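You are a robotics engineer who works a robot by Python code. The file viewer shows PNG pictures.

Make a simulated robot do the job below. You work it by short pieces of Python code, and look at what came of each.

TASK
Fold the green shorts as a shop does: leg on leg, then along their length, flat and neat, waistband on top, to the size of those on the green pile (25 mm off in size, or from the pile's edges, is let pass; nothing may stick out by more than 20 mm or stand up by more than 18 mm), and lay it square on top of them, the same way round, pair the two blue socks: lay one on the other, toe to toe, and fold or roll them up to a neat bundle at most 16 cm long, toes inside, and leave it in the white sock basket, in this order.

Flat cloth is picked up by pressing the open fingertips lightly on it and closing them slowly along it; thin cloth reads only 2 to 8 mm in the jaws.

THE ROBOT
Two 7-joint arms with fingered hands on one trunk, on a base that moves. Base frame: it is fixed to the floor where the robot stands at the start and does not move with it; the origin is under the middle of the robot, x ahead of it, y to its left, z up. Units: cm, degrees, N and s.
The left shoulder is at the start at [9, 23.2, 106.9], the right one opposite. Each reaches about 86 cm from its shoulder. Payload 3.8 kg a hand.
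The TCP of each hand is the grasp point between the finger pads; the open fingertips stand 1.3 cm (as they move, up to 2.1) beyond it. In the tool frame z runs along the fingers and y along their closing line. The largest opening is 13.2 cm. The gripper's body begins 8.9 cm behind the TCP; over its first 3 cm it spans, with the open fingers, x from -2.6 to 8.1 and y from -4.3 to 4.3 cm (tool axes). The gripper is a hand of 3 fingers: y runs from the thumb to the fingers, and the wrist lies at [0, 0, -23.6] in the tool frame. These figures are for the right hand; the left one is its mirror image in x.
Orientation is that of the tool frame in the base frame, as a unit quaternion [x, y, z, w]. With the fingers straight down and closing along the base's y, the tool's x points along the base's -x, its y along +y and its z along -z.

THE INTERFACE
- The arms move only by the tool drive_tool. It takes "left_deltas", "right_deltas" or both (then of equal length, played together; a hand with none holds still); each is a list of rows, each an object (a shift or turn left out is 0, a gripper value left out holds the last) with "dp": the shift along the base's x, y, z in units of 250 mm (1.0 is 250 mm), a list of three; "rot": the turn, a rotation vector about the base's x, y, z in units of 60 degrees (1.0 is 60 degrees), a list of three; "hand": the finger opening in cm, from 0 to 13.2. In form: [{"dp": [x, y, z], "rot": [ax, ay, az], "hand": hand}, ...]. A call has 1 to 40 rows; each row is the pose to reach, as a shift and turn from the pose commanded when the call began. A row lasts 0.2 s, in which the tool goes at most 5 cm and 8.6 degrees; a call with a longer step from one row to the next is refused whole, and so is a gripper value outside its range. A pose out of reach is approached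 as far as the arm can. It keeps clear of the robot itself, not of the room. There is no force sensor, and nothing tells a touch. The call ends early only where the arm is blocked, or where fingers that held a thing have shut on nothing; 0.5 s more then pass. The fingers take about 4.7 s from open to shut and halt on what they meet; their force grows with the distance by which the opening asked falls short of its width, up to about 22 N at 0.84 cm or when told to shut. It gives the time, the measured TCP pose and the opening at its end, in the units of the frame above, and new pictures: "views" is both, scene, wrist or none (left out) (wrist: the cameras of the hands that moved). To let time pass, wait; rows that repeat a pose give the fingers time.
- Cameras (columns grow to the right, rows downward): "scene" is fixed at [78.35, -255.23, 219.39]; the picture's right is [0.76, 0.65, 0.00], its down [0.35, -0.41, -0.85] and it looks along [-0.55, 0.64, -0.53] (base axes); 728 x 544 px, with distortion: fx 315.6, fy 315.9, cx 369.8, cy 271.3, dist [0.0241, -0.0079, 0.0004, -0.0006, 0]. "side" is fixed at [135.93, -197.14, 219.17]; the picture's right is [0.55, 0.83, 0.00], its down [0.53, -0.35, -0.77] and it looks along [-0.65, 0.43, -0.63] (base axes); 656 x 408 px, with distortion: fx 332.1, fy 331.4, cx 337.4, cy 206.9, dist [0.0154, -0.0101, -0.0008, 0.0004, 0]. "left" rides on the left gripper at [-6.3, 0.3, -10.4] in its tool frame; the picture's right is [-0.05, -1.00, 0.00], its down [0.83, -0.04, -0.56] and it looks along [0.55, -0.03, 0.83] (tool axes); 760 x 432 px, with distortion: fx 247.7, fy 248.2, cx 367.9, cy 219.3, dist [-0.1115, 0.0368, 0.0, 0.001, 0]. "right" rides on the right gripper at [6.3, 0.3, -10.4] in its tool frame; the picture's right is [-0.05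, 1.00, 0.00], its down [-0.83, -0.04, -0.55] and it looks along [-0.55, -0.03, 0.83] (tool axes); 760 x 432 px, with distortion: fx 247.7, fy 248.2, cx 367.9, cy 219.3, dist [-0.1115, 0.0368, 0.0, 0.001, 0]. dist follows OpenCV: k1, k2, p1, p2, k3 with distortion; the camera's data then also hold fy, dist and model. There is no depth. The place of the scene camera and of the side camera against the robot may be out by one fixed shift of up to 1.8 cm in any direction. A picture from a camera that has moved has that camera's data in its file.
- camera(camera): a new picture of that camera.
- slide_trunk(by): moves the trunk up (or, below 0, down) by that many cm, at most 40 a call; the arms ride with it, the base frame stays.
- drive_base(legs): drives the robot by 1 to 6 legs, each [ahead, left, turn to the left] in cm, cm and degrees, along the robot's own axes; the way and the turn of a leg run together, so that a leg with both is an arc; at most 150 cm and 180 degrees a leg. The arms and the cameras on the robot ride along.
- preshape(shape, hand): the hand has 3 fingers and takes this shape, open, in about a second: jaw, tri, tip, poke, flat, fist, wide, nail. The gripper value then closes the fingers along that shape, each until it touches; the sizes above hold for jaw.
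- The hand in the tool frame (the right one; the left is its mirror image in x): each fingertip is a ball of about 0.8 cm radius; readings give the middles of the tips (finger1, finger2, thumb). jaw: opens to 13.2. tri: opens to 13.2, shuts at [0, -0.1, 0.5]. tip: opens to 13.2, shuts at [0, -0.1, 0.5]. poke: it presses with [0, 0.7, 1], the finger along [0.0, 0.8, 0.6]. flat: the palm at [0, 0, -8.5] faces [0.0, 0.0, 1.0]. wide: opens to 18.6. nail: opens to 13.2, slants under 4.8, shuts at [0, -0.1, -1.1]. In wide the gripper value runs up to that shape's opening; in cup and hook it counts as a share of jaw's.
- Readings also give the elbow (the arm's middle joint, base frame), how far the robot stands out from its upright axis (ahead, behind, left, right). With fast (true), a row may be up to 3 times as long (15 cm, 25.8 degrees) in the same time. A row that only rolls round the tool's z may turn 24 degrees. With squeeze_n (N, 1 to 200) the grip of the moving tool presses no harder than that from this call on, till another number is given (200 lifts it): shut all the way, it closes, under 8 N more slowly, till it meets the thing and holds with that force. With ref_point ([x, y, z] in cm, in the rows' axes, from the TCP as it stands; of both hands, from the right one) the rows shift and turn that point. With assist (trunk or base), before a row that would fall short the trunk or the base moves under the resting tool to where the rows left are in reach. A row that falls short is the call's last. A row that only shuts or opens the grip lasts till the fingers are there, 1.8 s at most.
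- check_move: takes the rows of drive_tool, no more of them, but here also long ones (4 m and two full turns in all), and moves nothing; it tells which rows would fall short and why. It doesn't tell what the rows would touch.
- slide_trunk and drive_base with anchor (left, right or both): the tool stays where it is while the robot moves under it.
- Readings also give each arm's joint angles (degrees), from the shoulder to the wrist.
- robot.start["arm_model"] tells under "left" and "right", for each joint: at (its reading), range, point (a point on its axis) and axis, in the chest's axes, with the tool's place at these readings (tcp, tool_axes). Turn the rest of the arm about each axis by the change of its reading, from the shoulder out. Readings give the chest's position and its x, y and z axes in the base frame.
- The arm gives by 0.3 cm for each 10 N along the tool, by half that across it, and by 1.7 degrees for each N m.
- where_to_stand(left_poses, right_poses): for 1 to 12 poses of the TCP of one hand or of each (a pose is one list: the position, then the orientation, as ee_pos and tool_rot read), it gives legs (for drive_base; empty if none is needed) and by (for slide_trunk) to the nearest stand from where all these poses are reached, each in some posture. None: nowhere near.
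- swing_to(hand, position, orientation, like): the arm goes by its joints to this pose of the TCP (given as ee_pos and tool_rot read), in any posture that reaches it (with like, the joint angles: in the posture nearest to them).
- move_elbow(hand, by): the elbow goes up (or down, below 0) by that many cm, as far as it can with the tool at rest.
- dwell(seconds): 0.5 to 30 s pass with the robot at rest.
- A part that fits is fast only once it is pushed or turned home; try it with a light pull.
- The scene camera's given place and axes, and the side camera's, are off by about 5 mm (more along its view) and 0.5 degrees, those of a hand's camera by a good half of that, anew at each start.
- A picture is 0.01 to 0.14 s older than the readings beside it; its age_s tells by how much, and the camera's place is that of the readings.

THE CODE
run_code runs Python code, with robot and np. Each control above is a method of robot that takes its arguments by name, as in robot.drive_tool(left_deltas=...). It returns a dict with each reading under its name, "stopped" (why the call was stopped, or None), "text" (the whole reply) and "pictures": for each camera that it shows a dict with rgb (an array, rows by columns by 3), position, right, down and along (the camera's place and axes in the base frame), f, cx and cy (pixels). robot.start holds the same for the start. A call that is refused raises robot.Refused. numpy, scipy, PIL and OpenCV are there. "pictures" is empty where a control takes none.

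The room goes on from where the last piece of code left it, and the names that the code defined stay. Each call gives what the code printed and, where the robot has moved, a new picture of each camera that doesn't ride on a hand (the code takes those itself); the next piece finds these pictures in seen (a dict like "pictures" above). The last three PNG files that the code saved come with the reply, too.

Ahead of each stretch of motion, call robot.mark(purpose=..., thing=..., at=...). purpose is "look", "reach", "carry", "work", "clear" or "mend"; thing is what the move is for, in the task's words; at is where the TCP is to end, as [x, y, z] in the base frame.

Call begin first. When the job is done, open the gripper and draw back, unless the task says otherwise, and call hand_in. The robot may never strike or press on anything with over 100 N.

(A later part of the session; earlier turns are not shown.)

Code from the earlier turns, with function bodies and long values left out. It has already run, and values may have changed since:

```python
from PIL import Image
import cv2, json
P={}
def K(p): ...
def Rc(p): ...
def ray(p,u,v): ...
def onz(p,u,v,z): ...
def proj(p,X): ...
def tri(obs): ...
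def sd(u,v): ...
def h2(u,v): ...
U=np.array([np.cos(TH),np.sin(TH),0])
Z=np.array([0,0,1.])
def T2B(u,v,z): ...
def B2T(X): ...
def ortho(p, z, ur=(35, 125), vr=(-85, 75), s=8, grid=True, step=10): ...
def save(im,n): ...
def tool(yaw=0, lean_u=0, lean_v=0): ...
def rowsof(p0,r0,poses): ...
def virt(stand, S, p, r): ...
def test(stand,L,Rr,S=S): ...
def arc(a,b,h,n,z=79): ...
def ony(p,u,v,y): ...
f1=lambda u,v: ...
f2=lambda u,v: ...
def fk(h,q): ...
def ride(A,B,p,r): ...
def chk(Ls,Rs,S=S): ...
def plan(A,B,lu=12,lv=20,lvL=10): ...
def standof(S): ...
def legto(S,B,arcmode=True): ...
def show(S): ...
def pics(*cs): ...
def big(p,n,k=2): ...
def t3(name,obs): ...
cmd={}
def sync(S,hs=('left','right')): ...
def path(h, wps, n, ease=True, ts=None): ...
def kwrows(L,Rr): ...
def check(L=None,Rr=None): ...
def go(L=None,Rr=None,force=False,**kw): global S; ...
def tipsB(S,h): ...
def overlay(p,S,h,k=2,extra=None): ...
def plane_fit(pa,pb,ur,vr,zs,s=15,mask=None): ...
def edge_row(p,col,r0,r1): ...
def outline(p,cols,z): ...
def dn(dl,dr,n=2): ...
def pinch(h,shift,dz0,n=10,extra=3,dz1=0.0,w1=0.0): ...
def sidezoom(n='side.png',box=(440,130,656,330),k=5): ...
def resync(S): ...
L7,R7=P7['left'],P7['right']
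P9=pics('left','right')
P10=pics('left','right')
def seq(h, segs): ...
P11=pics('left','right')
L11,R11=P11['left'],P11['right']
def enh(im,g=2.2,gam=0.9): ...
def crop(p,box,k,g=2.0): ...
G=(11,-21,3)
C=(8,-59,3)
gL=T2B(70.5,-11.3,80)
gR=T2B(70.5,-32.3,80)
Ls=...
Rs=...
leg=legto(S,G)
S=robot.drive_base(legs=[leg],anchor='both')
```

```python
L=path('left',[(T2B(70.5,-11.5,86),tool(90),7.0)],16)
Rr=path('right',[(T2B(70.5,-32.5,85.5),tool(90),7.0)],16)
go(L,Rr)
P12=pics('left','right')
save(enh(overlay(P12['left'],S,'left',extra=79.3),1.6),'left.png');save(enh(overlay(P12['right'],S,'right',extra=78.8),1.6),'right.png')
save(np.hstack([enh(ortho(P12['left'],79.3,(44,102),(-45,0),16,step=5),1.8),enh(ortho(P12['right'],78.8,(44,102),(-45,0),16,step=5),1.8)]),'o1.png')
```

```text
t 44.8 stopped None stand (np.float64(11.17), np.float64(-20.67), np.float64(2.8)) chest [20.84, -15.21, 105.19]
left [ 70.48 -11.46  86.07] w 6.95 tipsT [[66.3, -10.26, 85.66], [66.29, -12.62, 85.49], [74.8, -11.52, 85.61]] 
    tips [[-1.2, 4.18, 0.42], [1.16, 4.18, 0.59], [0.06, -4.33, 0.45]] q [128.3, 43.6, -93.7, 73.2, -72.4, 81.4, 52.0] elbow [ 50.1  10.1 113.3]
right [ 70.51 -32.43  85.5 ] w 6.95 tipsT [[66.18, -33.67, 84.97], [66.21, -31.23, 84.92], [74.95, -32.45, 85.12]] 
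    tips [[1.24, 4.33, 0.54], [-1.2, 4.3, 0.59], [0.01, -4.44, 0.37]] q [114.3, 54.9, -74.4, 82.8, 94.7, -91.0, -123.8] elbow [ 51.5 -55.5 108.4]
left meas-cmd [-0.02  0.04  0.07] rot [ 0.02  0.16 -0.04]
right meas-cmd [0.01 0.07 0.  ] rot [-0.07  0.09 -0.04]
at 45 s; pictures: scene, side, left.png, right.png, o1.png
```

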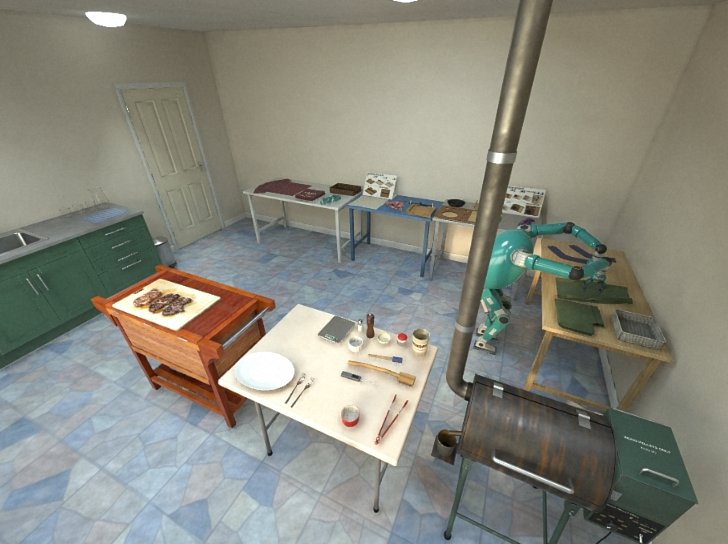

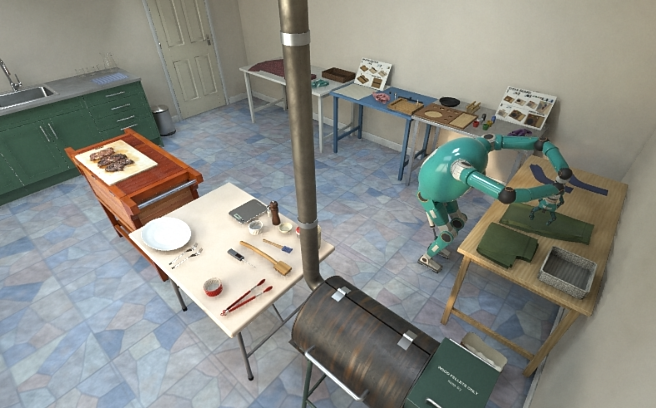

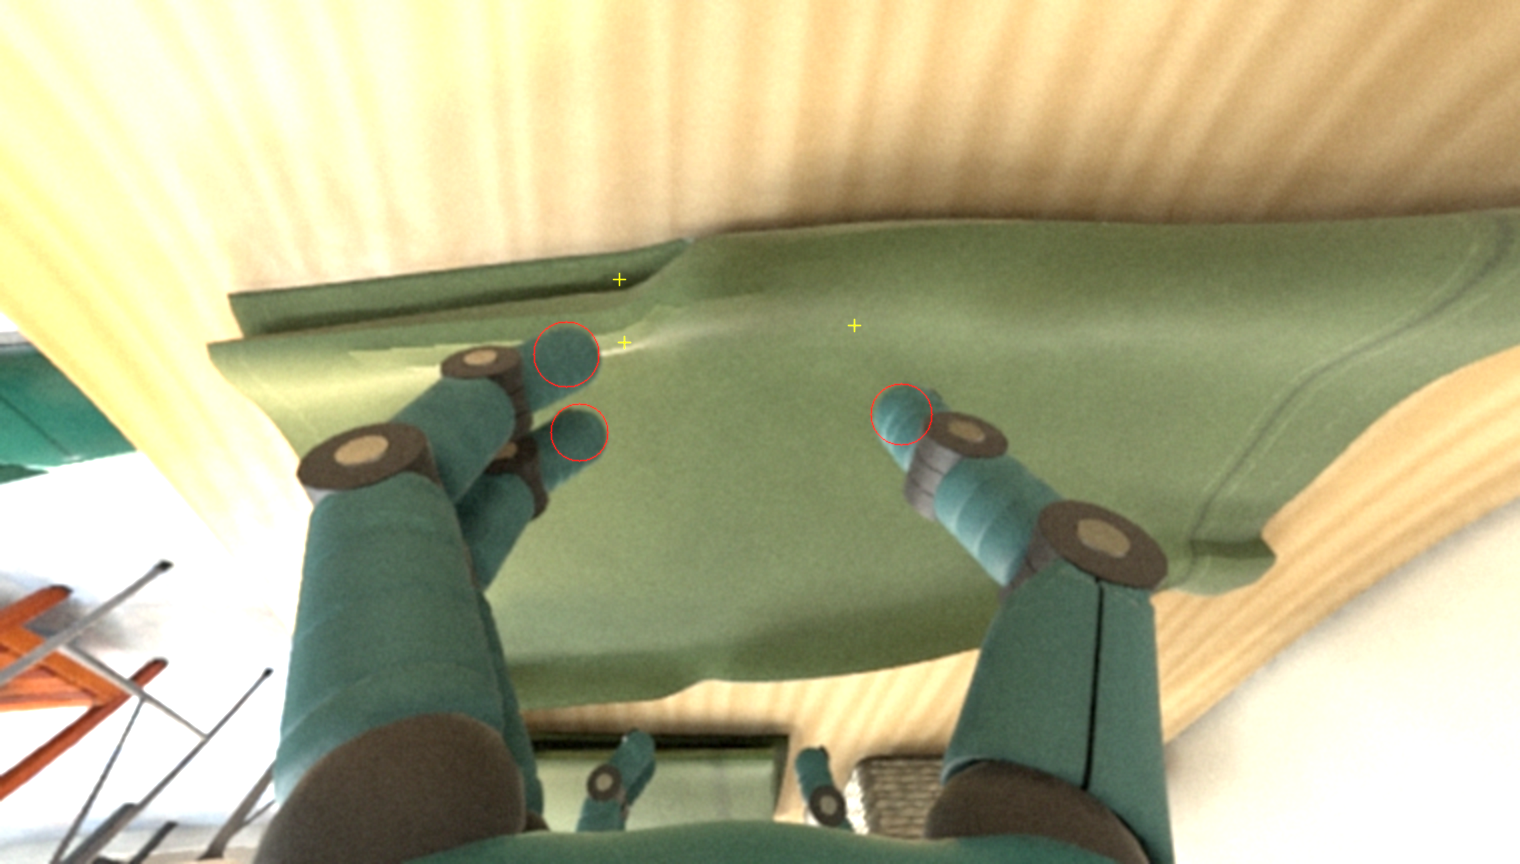

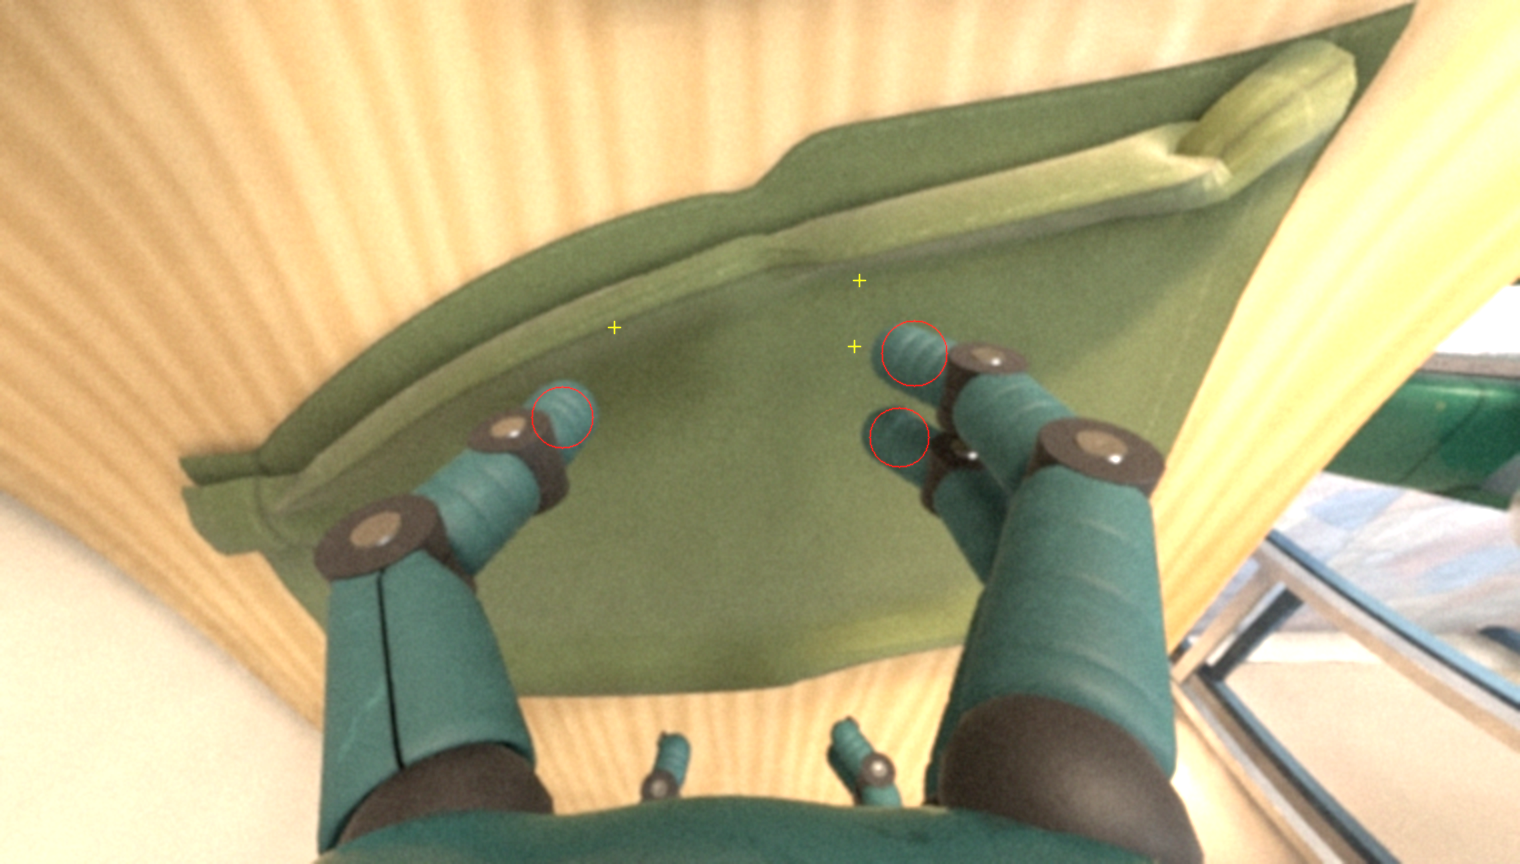

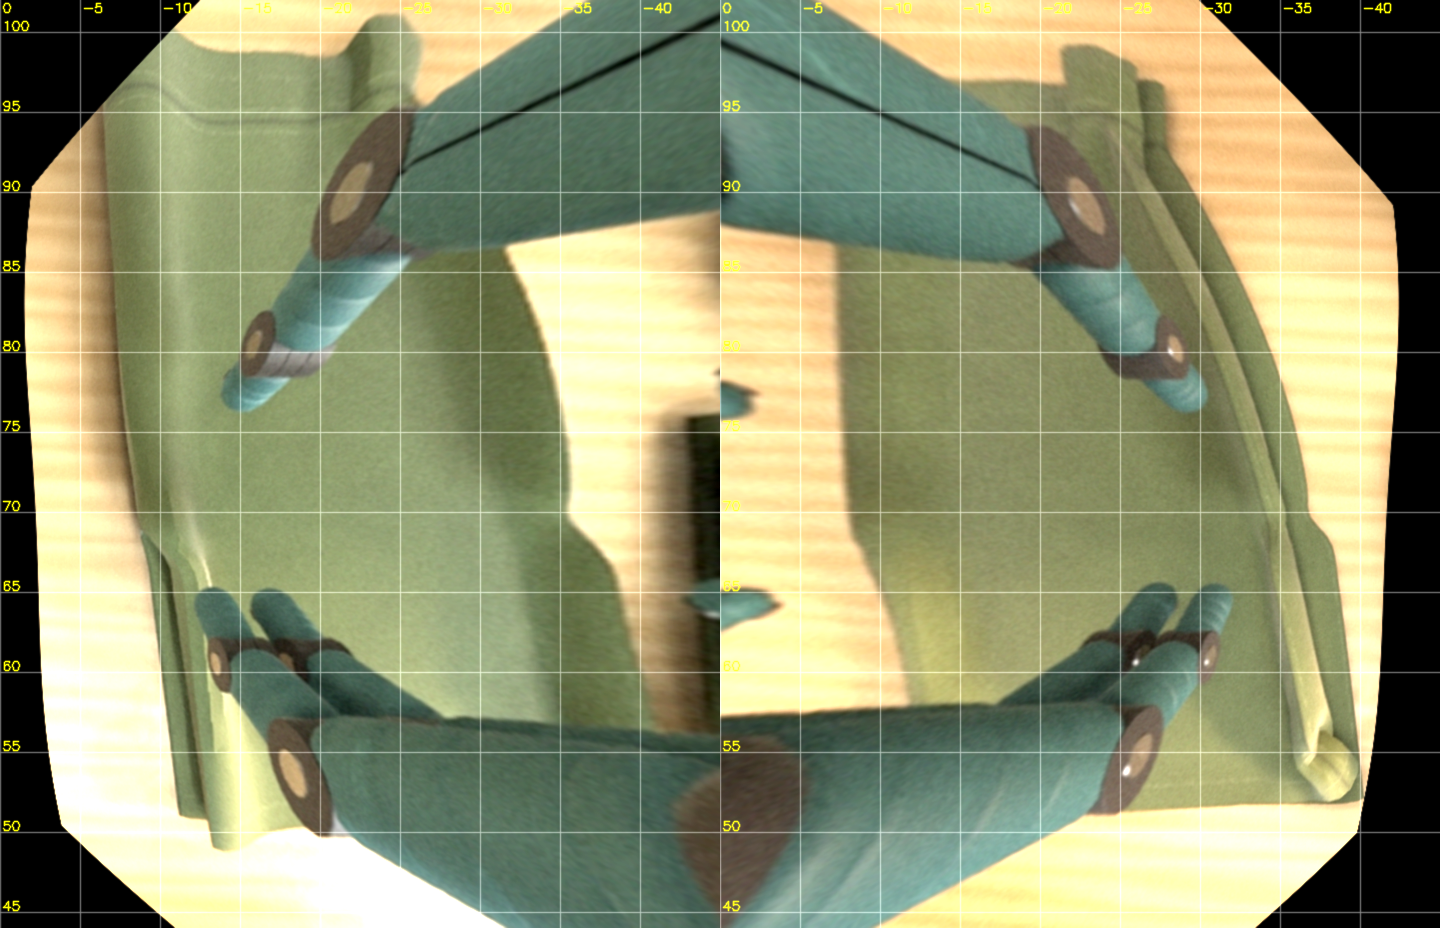

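```python
L12,R12=P12['left'],P12['right']
save(crop(R12,(480,0,730,170),6,1.7),'right.png')
p=robot.camera(camera='side')['pictures']['side'];P12['side']=p
save(crop(p,(485,190,610,275),11,2.0),'side.png')
p=robot.camera(camera='scene')['pictures']['scene'];P12['scene']=p
save(crop(p,(545,265,650,340),12,2.0),'scene.png')
for uv in [(1215,190),(1180,150),(1355,60),(1320,42),(1414,4),(1000,215),(1000,165)]:
    print(uv,[B2T(onz(R12,*h2(*uv),z)).round(1).tolist() for z in (78.5,80,81)])
```

```text
(1215, 190) [[54.2, -36.3, 78.5], [55.6, -36.5, 80.0], [56.5, -36.6, 81.0]]
(1180, 150) [[56.0, -37.5, 78.5], [57.2, -37.6, 80.0], [58.0, -37.7, 81.0]]
(1355, 60) [[52.3, -39.3, 78.5], [53.8, -39.2, 80.0], [54.9, -39.2, 81.0]]
(1320, 42) [[53.5, -39.8, 78.5], [54.9, -39.7, 80.0], [55.9, -39.6, 81.0]]
(1414, 4) [[51.8, -40.2, 78.5], [53.4, -40.1, 80.0], [54.5, -40.0, 81.0]]
(1000, 215) [[61.5, -35.7, 78.5], [62.2, -35.9, 80.0], [62.7, -36.1, 81.0]]
(1000, 165) [[61.8, -37.2, 78.5], [62.5, -37.3, 80.0], [63.0, -37.4, 81.0]]
at 45 s; pictures: right.png, side.png, scene.png
```

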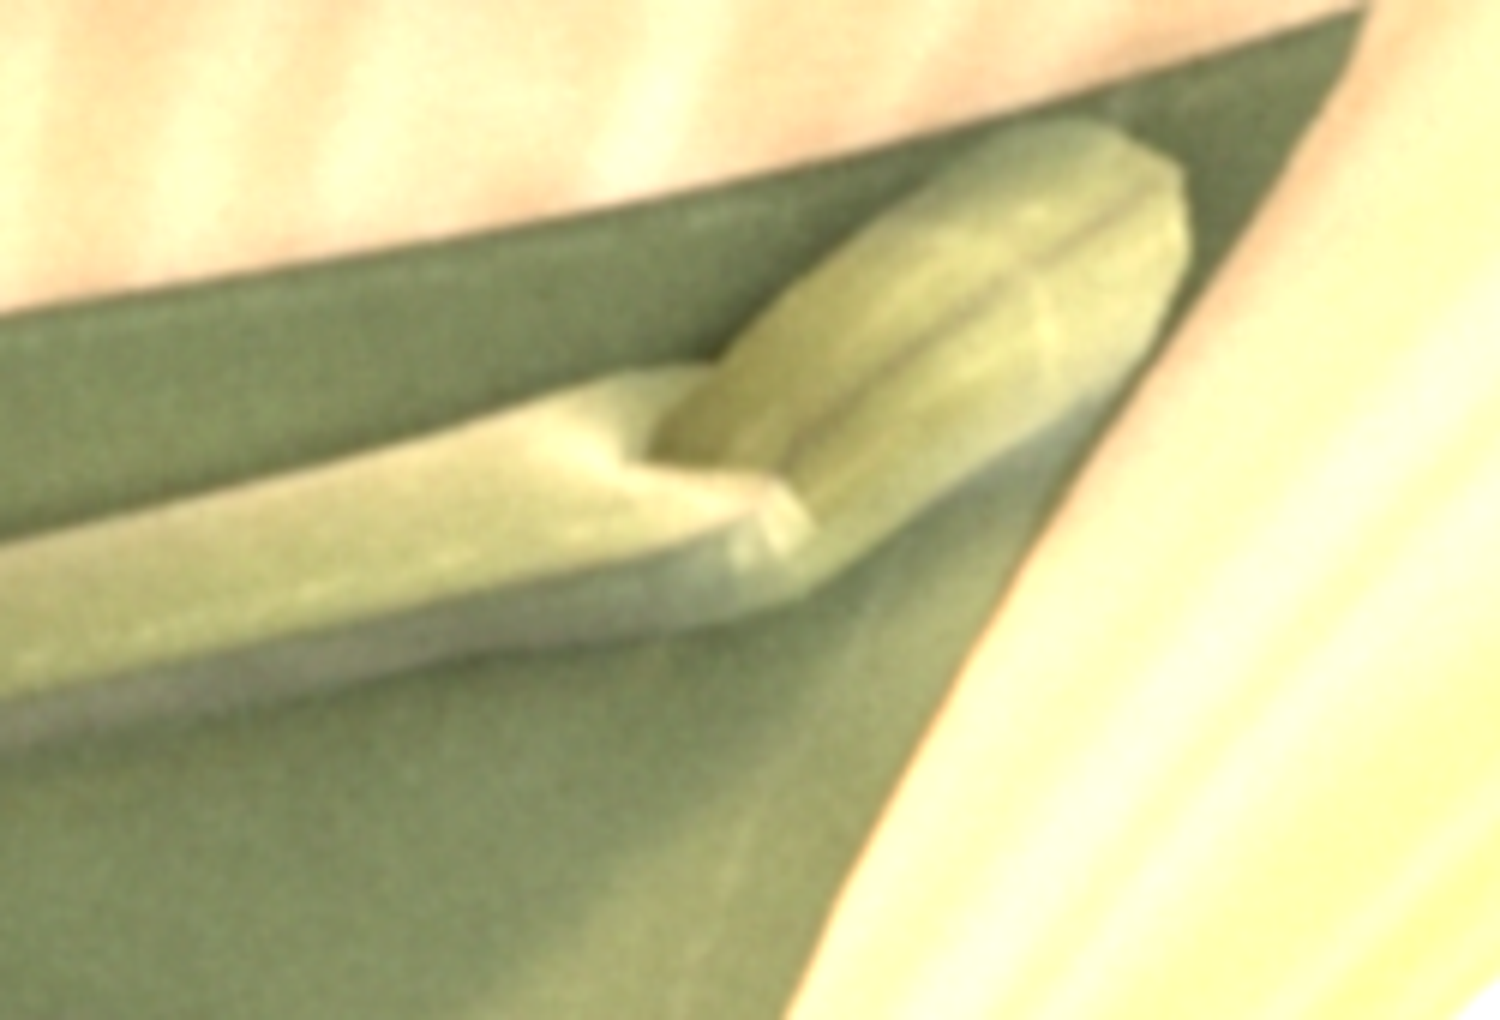

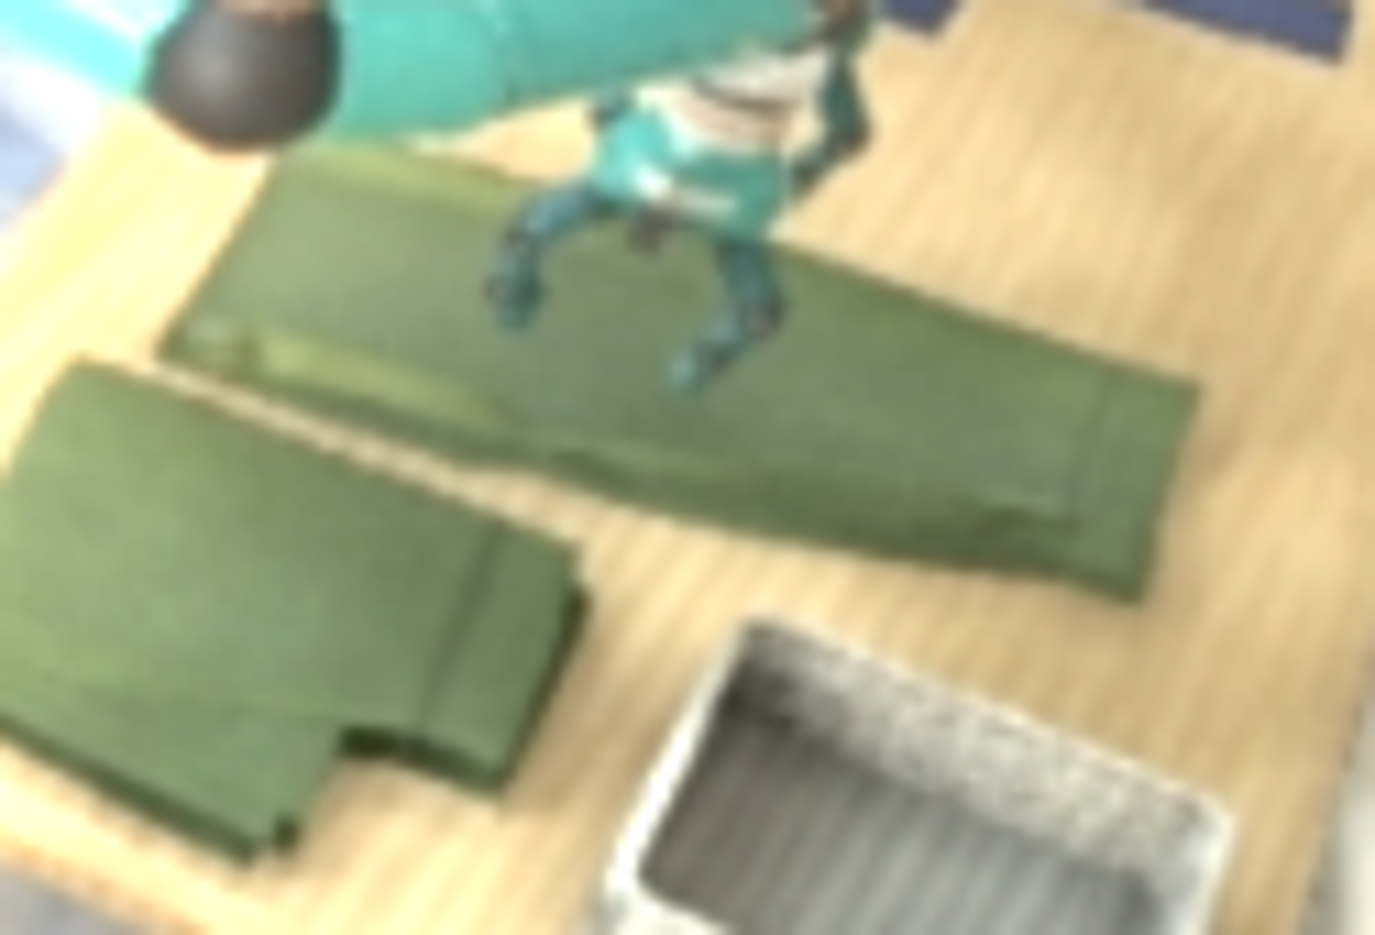

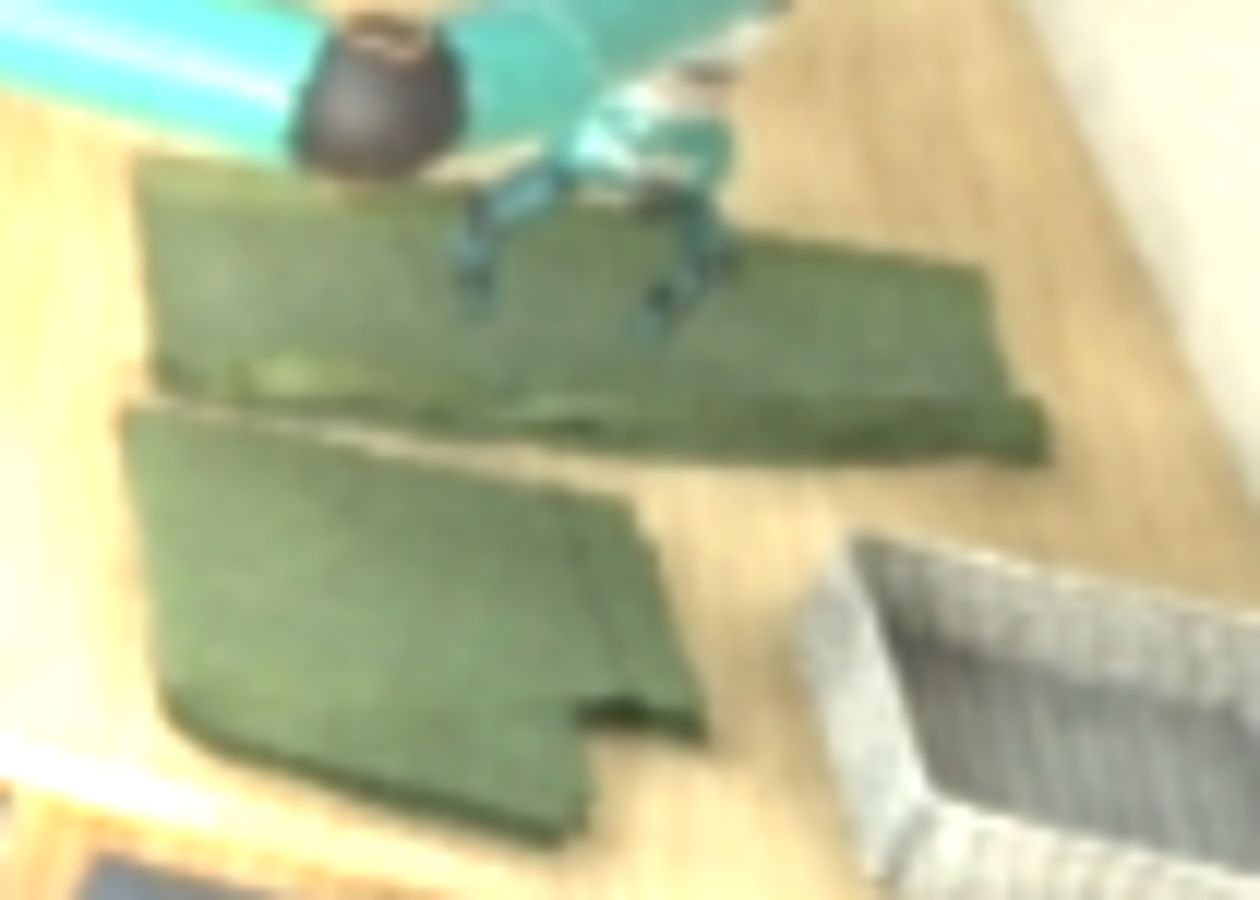

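```python
robot.mark(purpose='work',thing='green shorts',at=T2B(70.5,-38,81).tolist())
Rr=seq('right',[([(T2B(70.5,-30.5,81.2),tool(90),None),(T2B(70.5,-31.8,80.35),tool(90),None),(T2B(70.5,-37.5,80.3),tool(90),None),(T2B(70.5,-38.5,82),tool(90),None),(T2B(70.5,-36,85.5),tool(90),None)],15,True,[.22,.34,.68,.8,1])])
go(None,Rr)
P13=pics('left','right','side')
save(enh(overlay(P13['right'],S,'right',extra=78.8),1.6),'right.png');save(enh(overlay(P13['left'],S,'left'),1.6),'left.png')
save(crop(P13['side'],(485,190,610,275),11,2.0),'side.png')
```

```text
t 48.2 stopped None stand (np.float64(11.17), np.float64(-20.67), np.float64(2.8)) chest [20.86, -15.25, 105.07]
left [ 70.46 -11.45  86.03] w 6.95 tipsT [[66.28, -10.24, 85.62], [66.28, -12.6, 85.45], [74.79, -11.51, 85.57]] 
    tips [[-1.2, 4.18, 0.42], [1.16, 4.18, 0.59], [0.06, -4.33, 0.45]] q [128.5, 43.7, -93.6, 73.4, -72.4, 81.5, 52.0] elbow [ 50.1  10.1 113.2]
right [ 70.41 -35.92  85.53] w 6.99 tipsT [[66.07, -37.15, 85.0], [66.11, -34.71, 84.95], [74.85, -35.95, 85.15]] 
    tips [[1.24, 4.33, 0.54], [-1.2, 4.3, 0.59], [0.01, -4.44, 0.37]] q [112.8, 59.7, -73.4, 85.2, 94.8, -91.2, -126.3] elbow [ 50.4 -58.1 108.3]
right meas-cmd [-0.09  0.08  0.03] rot [-0.07  0.09 -0.2 ]
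at 48 s; pictures: scene, side, right.png, left.png, side.png
```

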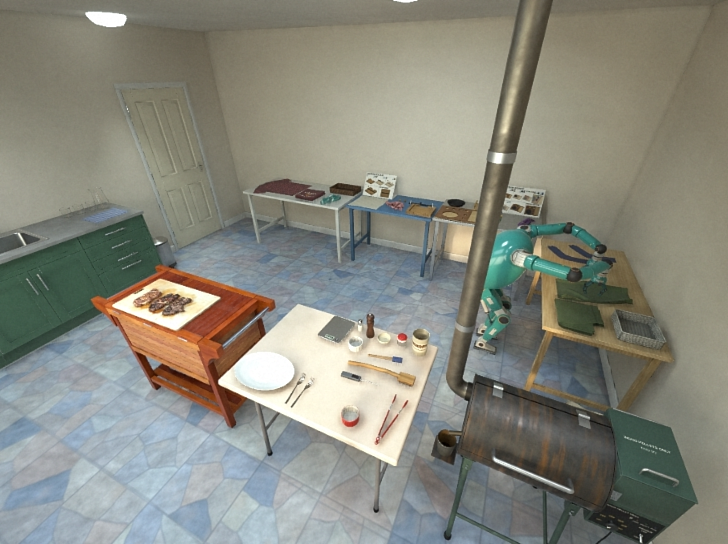

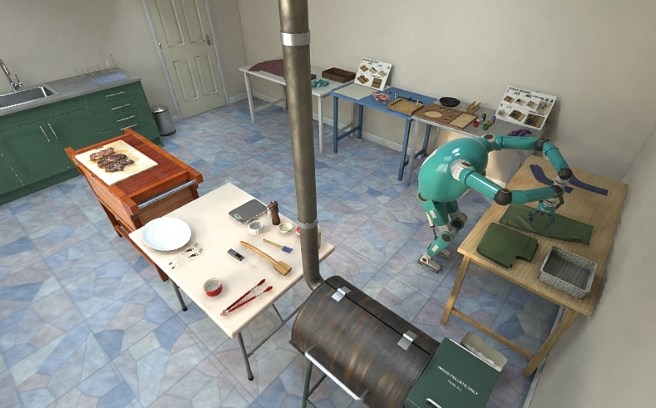

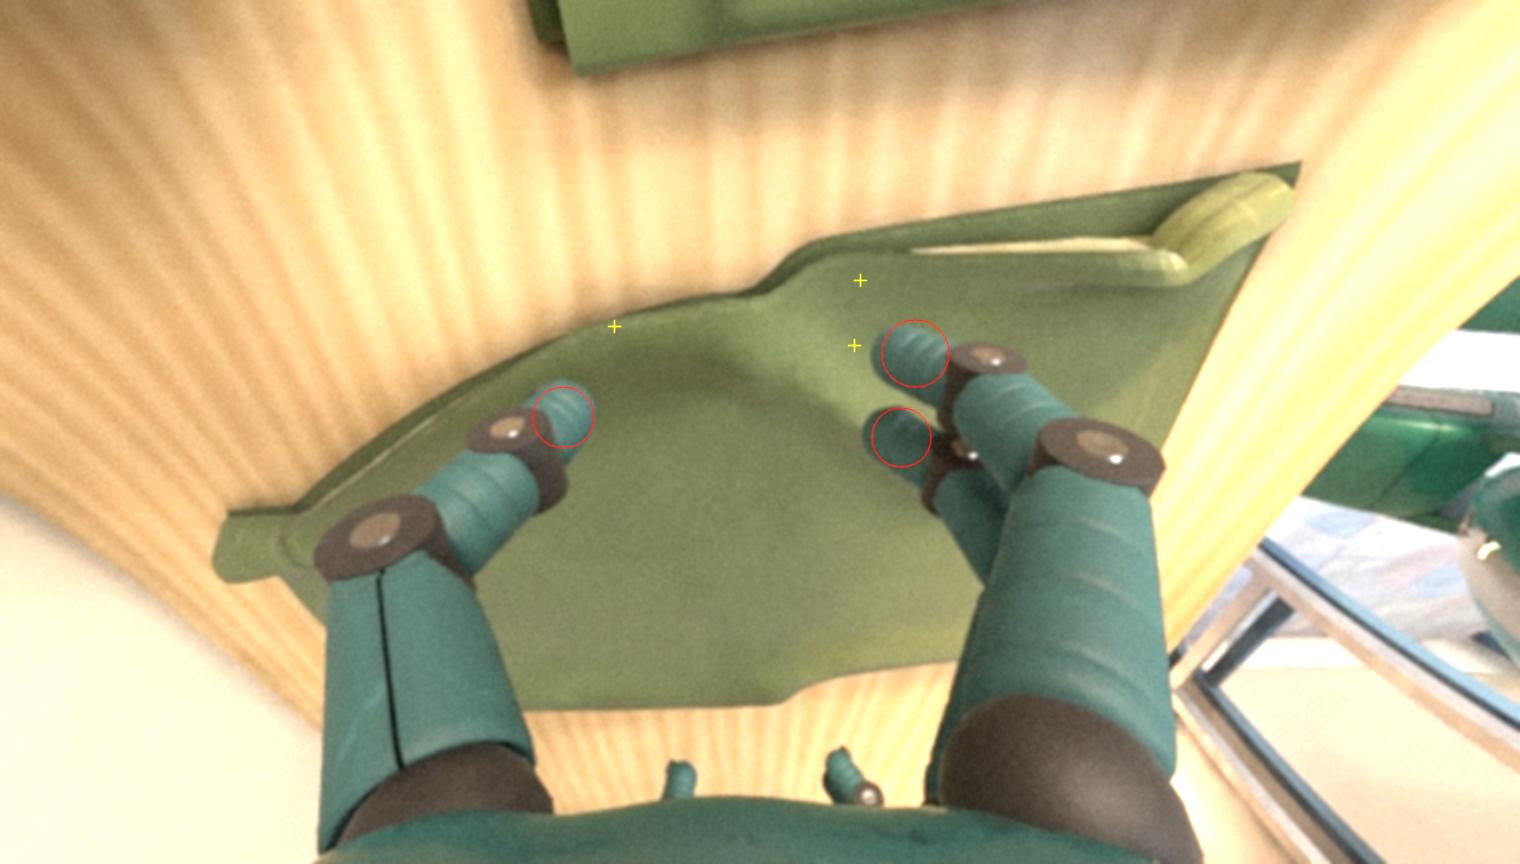

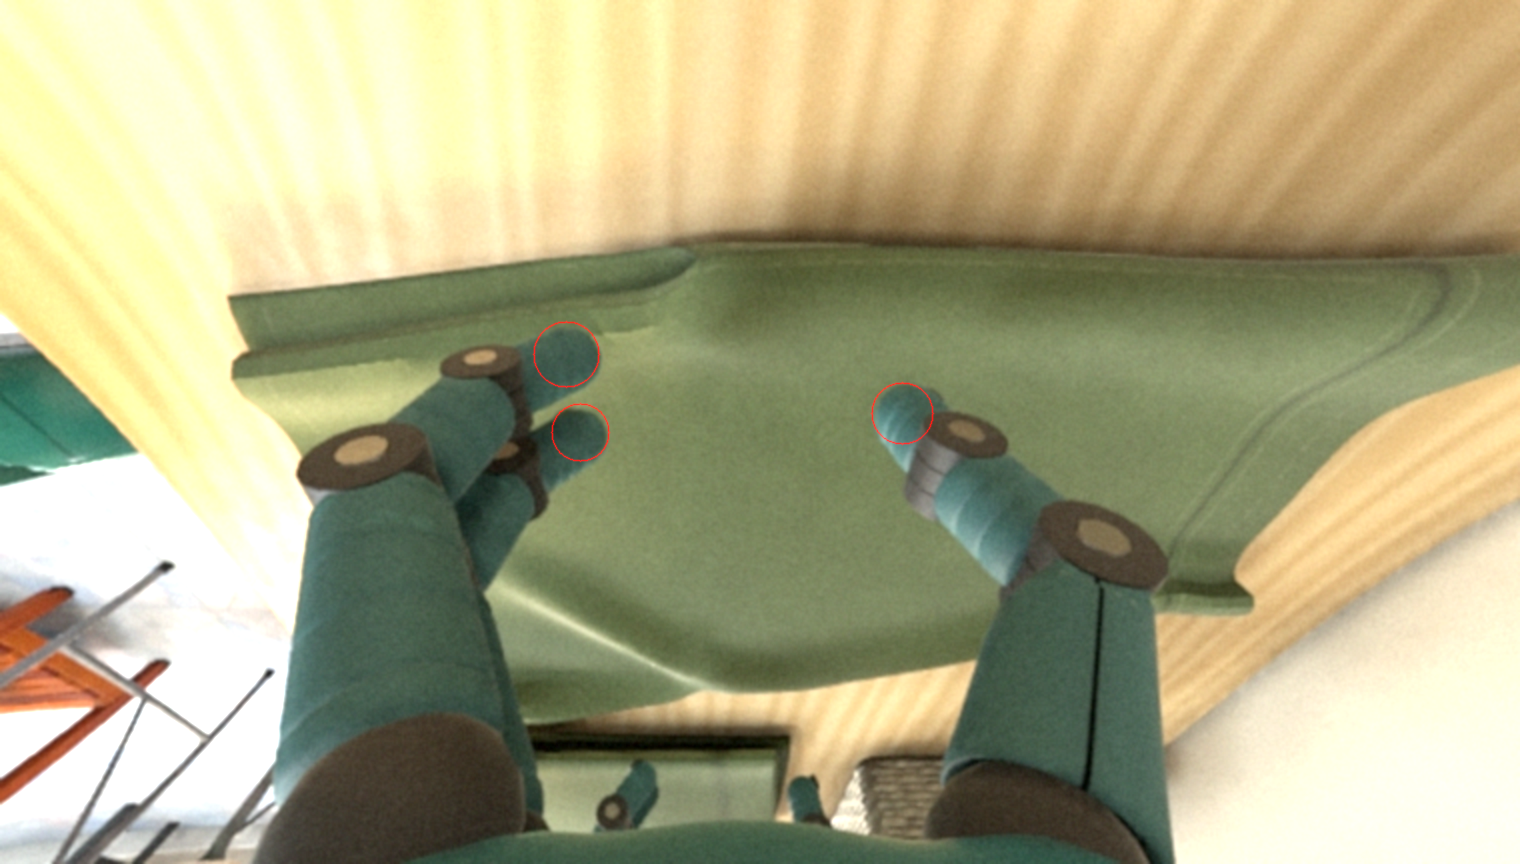

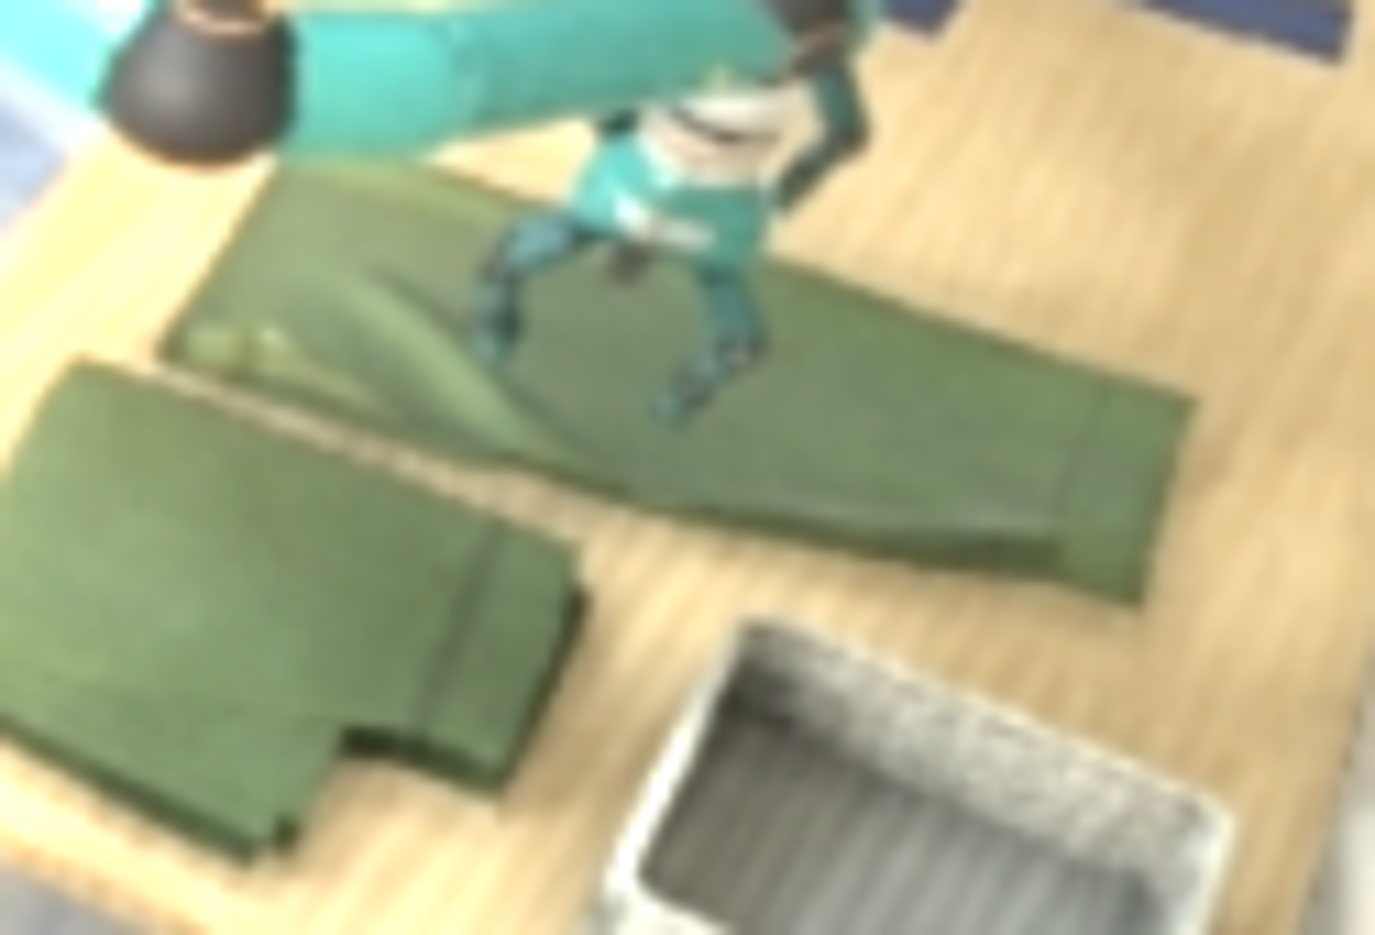

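```python
L=seq('left',[([(T2B(58,-17,85),tool(90,0,-5),None),(T2B(55.8,-18.5,80.2),tool(90,0,-6),5.0)],10)])
Rr=seq('right',[([(T2B(60,-33,85),tool(90,0,3),None),(T2B(57.6,-32.3,80.6),tool(90,0,3),3.0)],10)])
print(check(L,Rr))
robot.mark(purpose='mend',thing='green shorts',at=T2B(57.6,-41,81).tolist())
go(L,Rr)
P14=pics('left','right')
save(enh(overlay(P14['right'],S,'right'),1.6),'right.png');save(enh(overlay(P14['left'],S,'left'),1.6),'left.png')
```

```text
every row is in reach
t 50.7 stopped None stand (np.float64(11.17), np.float64(-20.67), np.float64(2.8)) chest [20.86, -15.26, 105.07]
left [ 55.76 -18.47  80.24] w 4.56 tipsT [[52.59, -17.25, 79.57], [52.57, -19.66, 79.83], [58.7, -18.53, 80.01]] 
    tips [[-1.28, 3.17, 0.54], [1.15, 3.19, 0.53], [0.03, -2.94, 0.24]] q [127.1, 46.5, -95.4, 108.4, -81.1, 65.9, 83.7] elbow [ 49.8  11.8 112.7]
right [ 57.53 -32.28  80.63] w 3.69 tipsT [[54.94, -33.42, 80.08], [54.87, -30.99, 80.14], [60.13, -32.31, 80.36]] 
    tips [[1.18, 2.59, 0.48], [-1.25, 2.67, 0.55], [0.04, -2.6, 0.28]] q [106.8, 66.3, -74.4, 117.2, 91.2, -82.0, -102.1] elbow [ 48.3 -61.8 106.8]
left meas-cmd [-0.04  0.03  0.04] rot [ 0.18 -0.07 -0.1 ]
right meas-cmd [-0.07  0.02  0.03] rot [ 0.   -0.18 -0.2 ]
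at 51 s; pictures: scene, side, right.png, left.png
```

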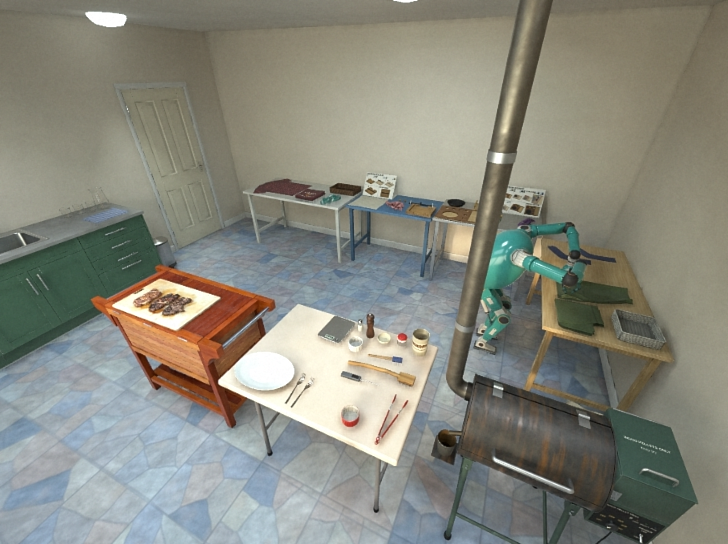

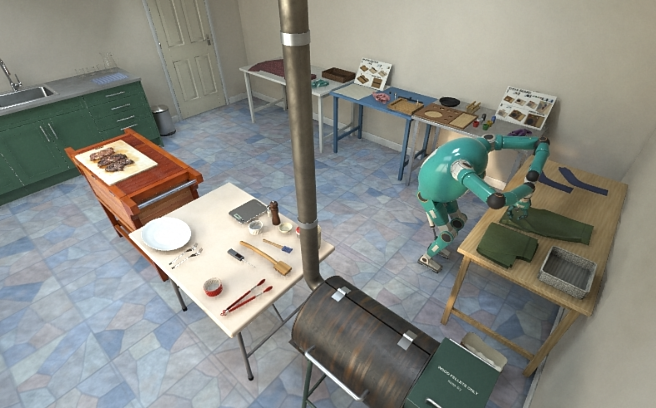

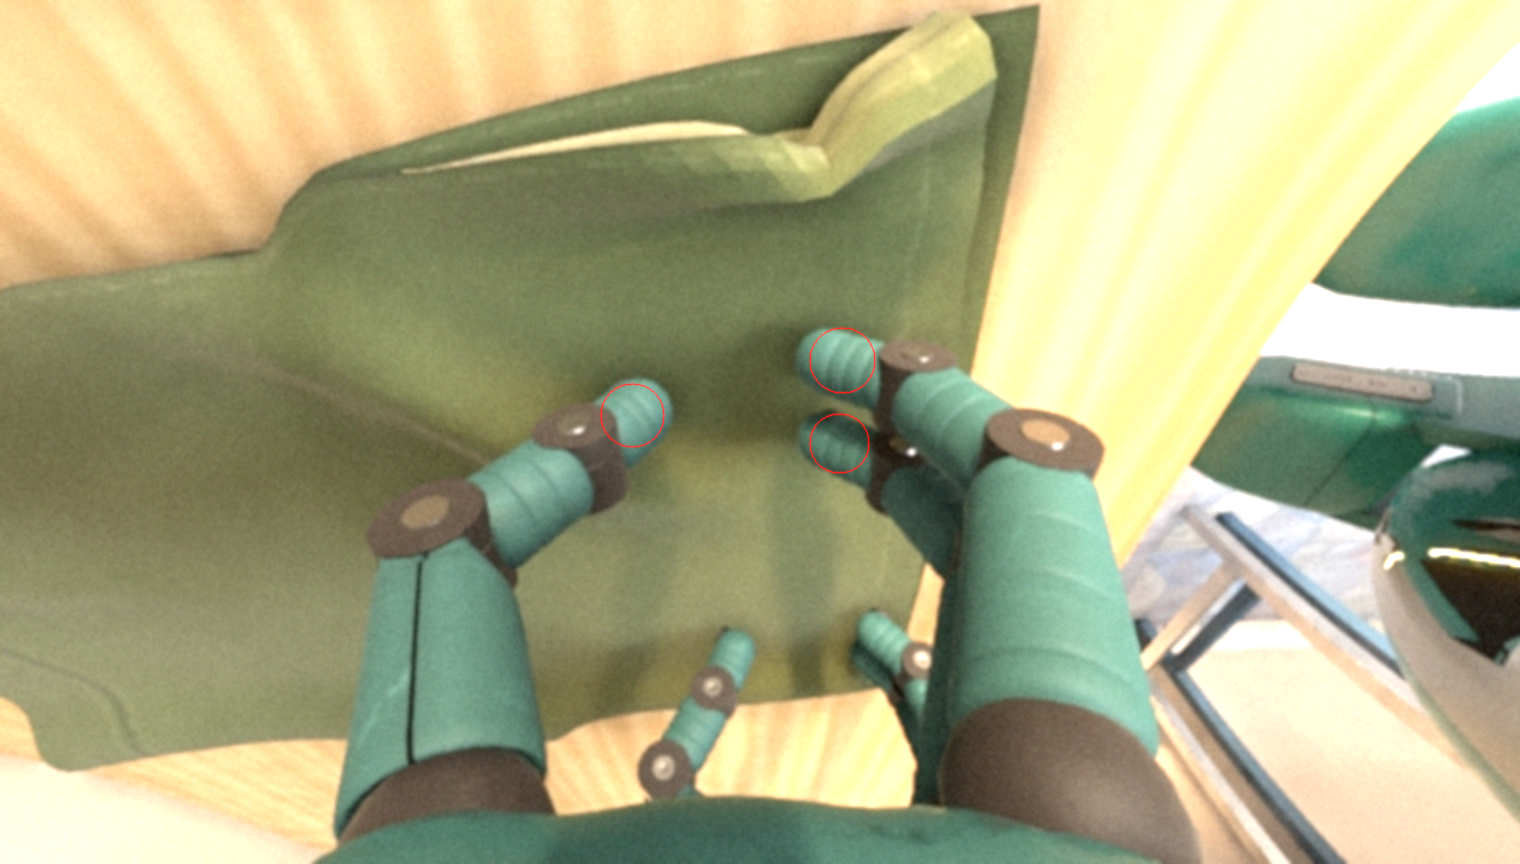

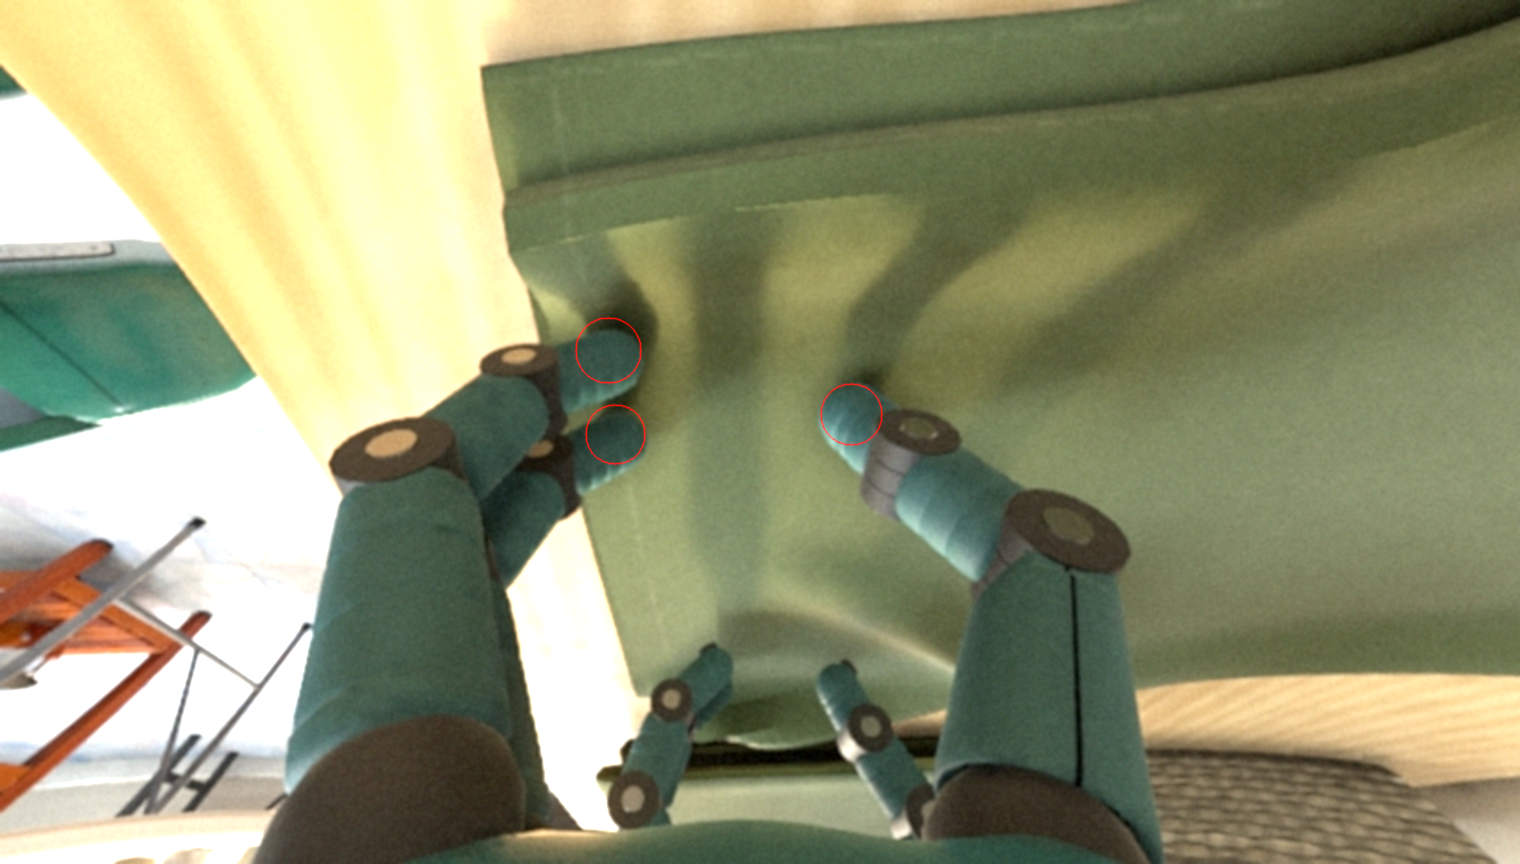

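```python
L=seq('left',[([(cmd['left'][0]-Z*0.5,cmd['left'][1],None)],2,False),([(cmd['left'][0]-Z*0.5,cmd['left'][1],None)],13,False)])
Rr=seq('right',[([(T2B(57.4,-33,80.2),tool(90,0,3),None)],2,False),([(T2B(57,-40.8,80.0),tool(90,0,3),None)],9,False),([(T2B(57,-42,82),tool(90,0,3),None),(T2B(59,-39,86),tool(90,0,3),None)],4,False)])
go(L,Rr)
P15=pics('left','right','side')
save(enh(overlay(P15['right'],S,'right'),1.6),'right.png');save(enh(overlay(P15['left'],S,'left'),1.6),'left.png')
save(crop(P15['side'],(485,190,610,275),11,2.0),'side.png')
```

```text
t 54.7 stopped None stand (np.float64(11.17), np.float64(-20.67), np.float64(2.8)) chest [20.82, -15.28, 105.1]
left [ 55.77 -18.47  80.  ] w 3.61 tipsT [[53.18, -17.36, 79.48], [53.18, -19.73, 79.62], [58.32, -18.48, 79.65]] 
    tips [[-1.16, 2.59, 0.41], [1.22, 2.58, 0.5], [-0.03, -2.55, 0.35]] q [126.8, 46.3, -95.4, 108.1, -81.3, 65.8, 83.6] elbow [ 49.9  11.8 112.6]
right [ 58.9  -38.94  86.06] w 3.0 tipsT [[56.55, -40.14, 85.56], [56.63, -37.7, 85.61], [61.28, -38.97, 85.64]] 
    tips [[1.24, 2.35, 0.43], [-1.2, 2.27, 0.51], [0.05, -2.38, 0.42]] q [108.8, 77.8, -70.5, 116.3, 99.0, -86.0, -113.4] elbow [ 44.3 -66.3 109.9]
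left meas-cmd [-0.03  0.03  0.3 ] rot [ 0.27 -0.   -0.11]
right meas-cmd [-0.1   0.06  0.06] rot [-0.07 -0.09 -0.2 ]
at 55 s; pictures: scene, side, right.png, left.png, side.png
```

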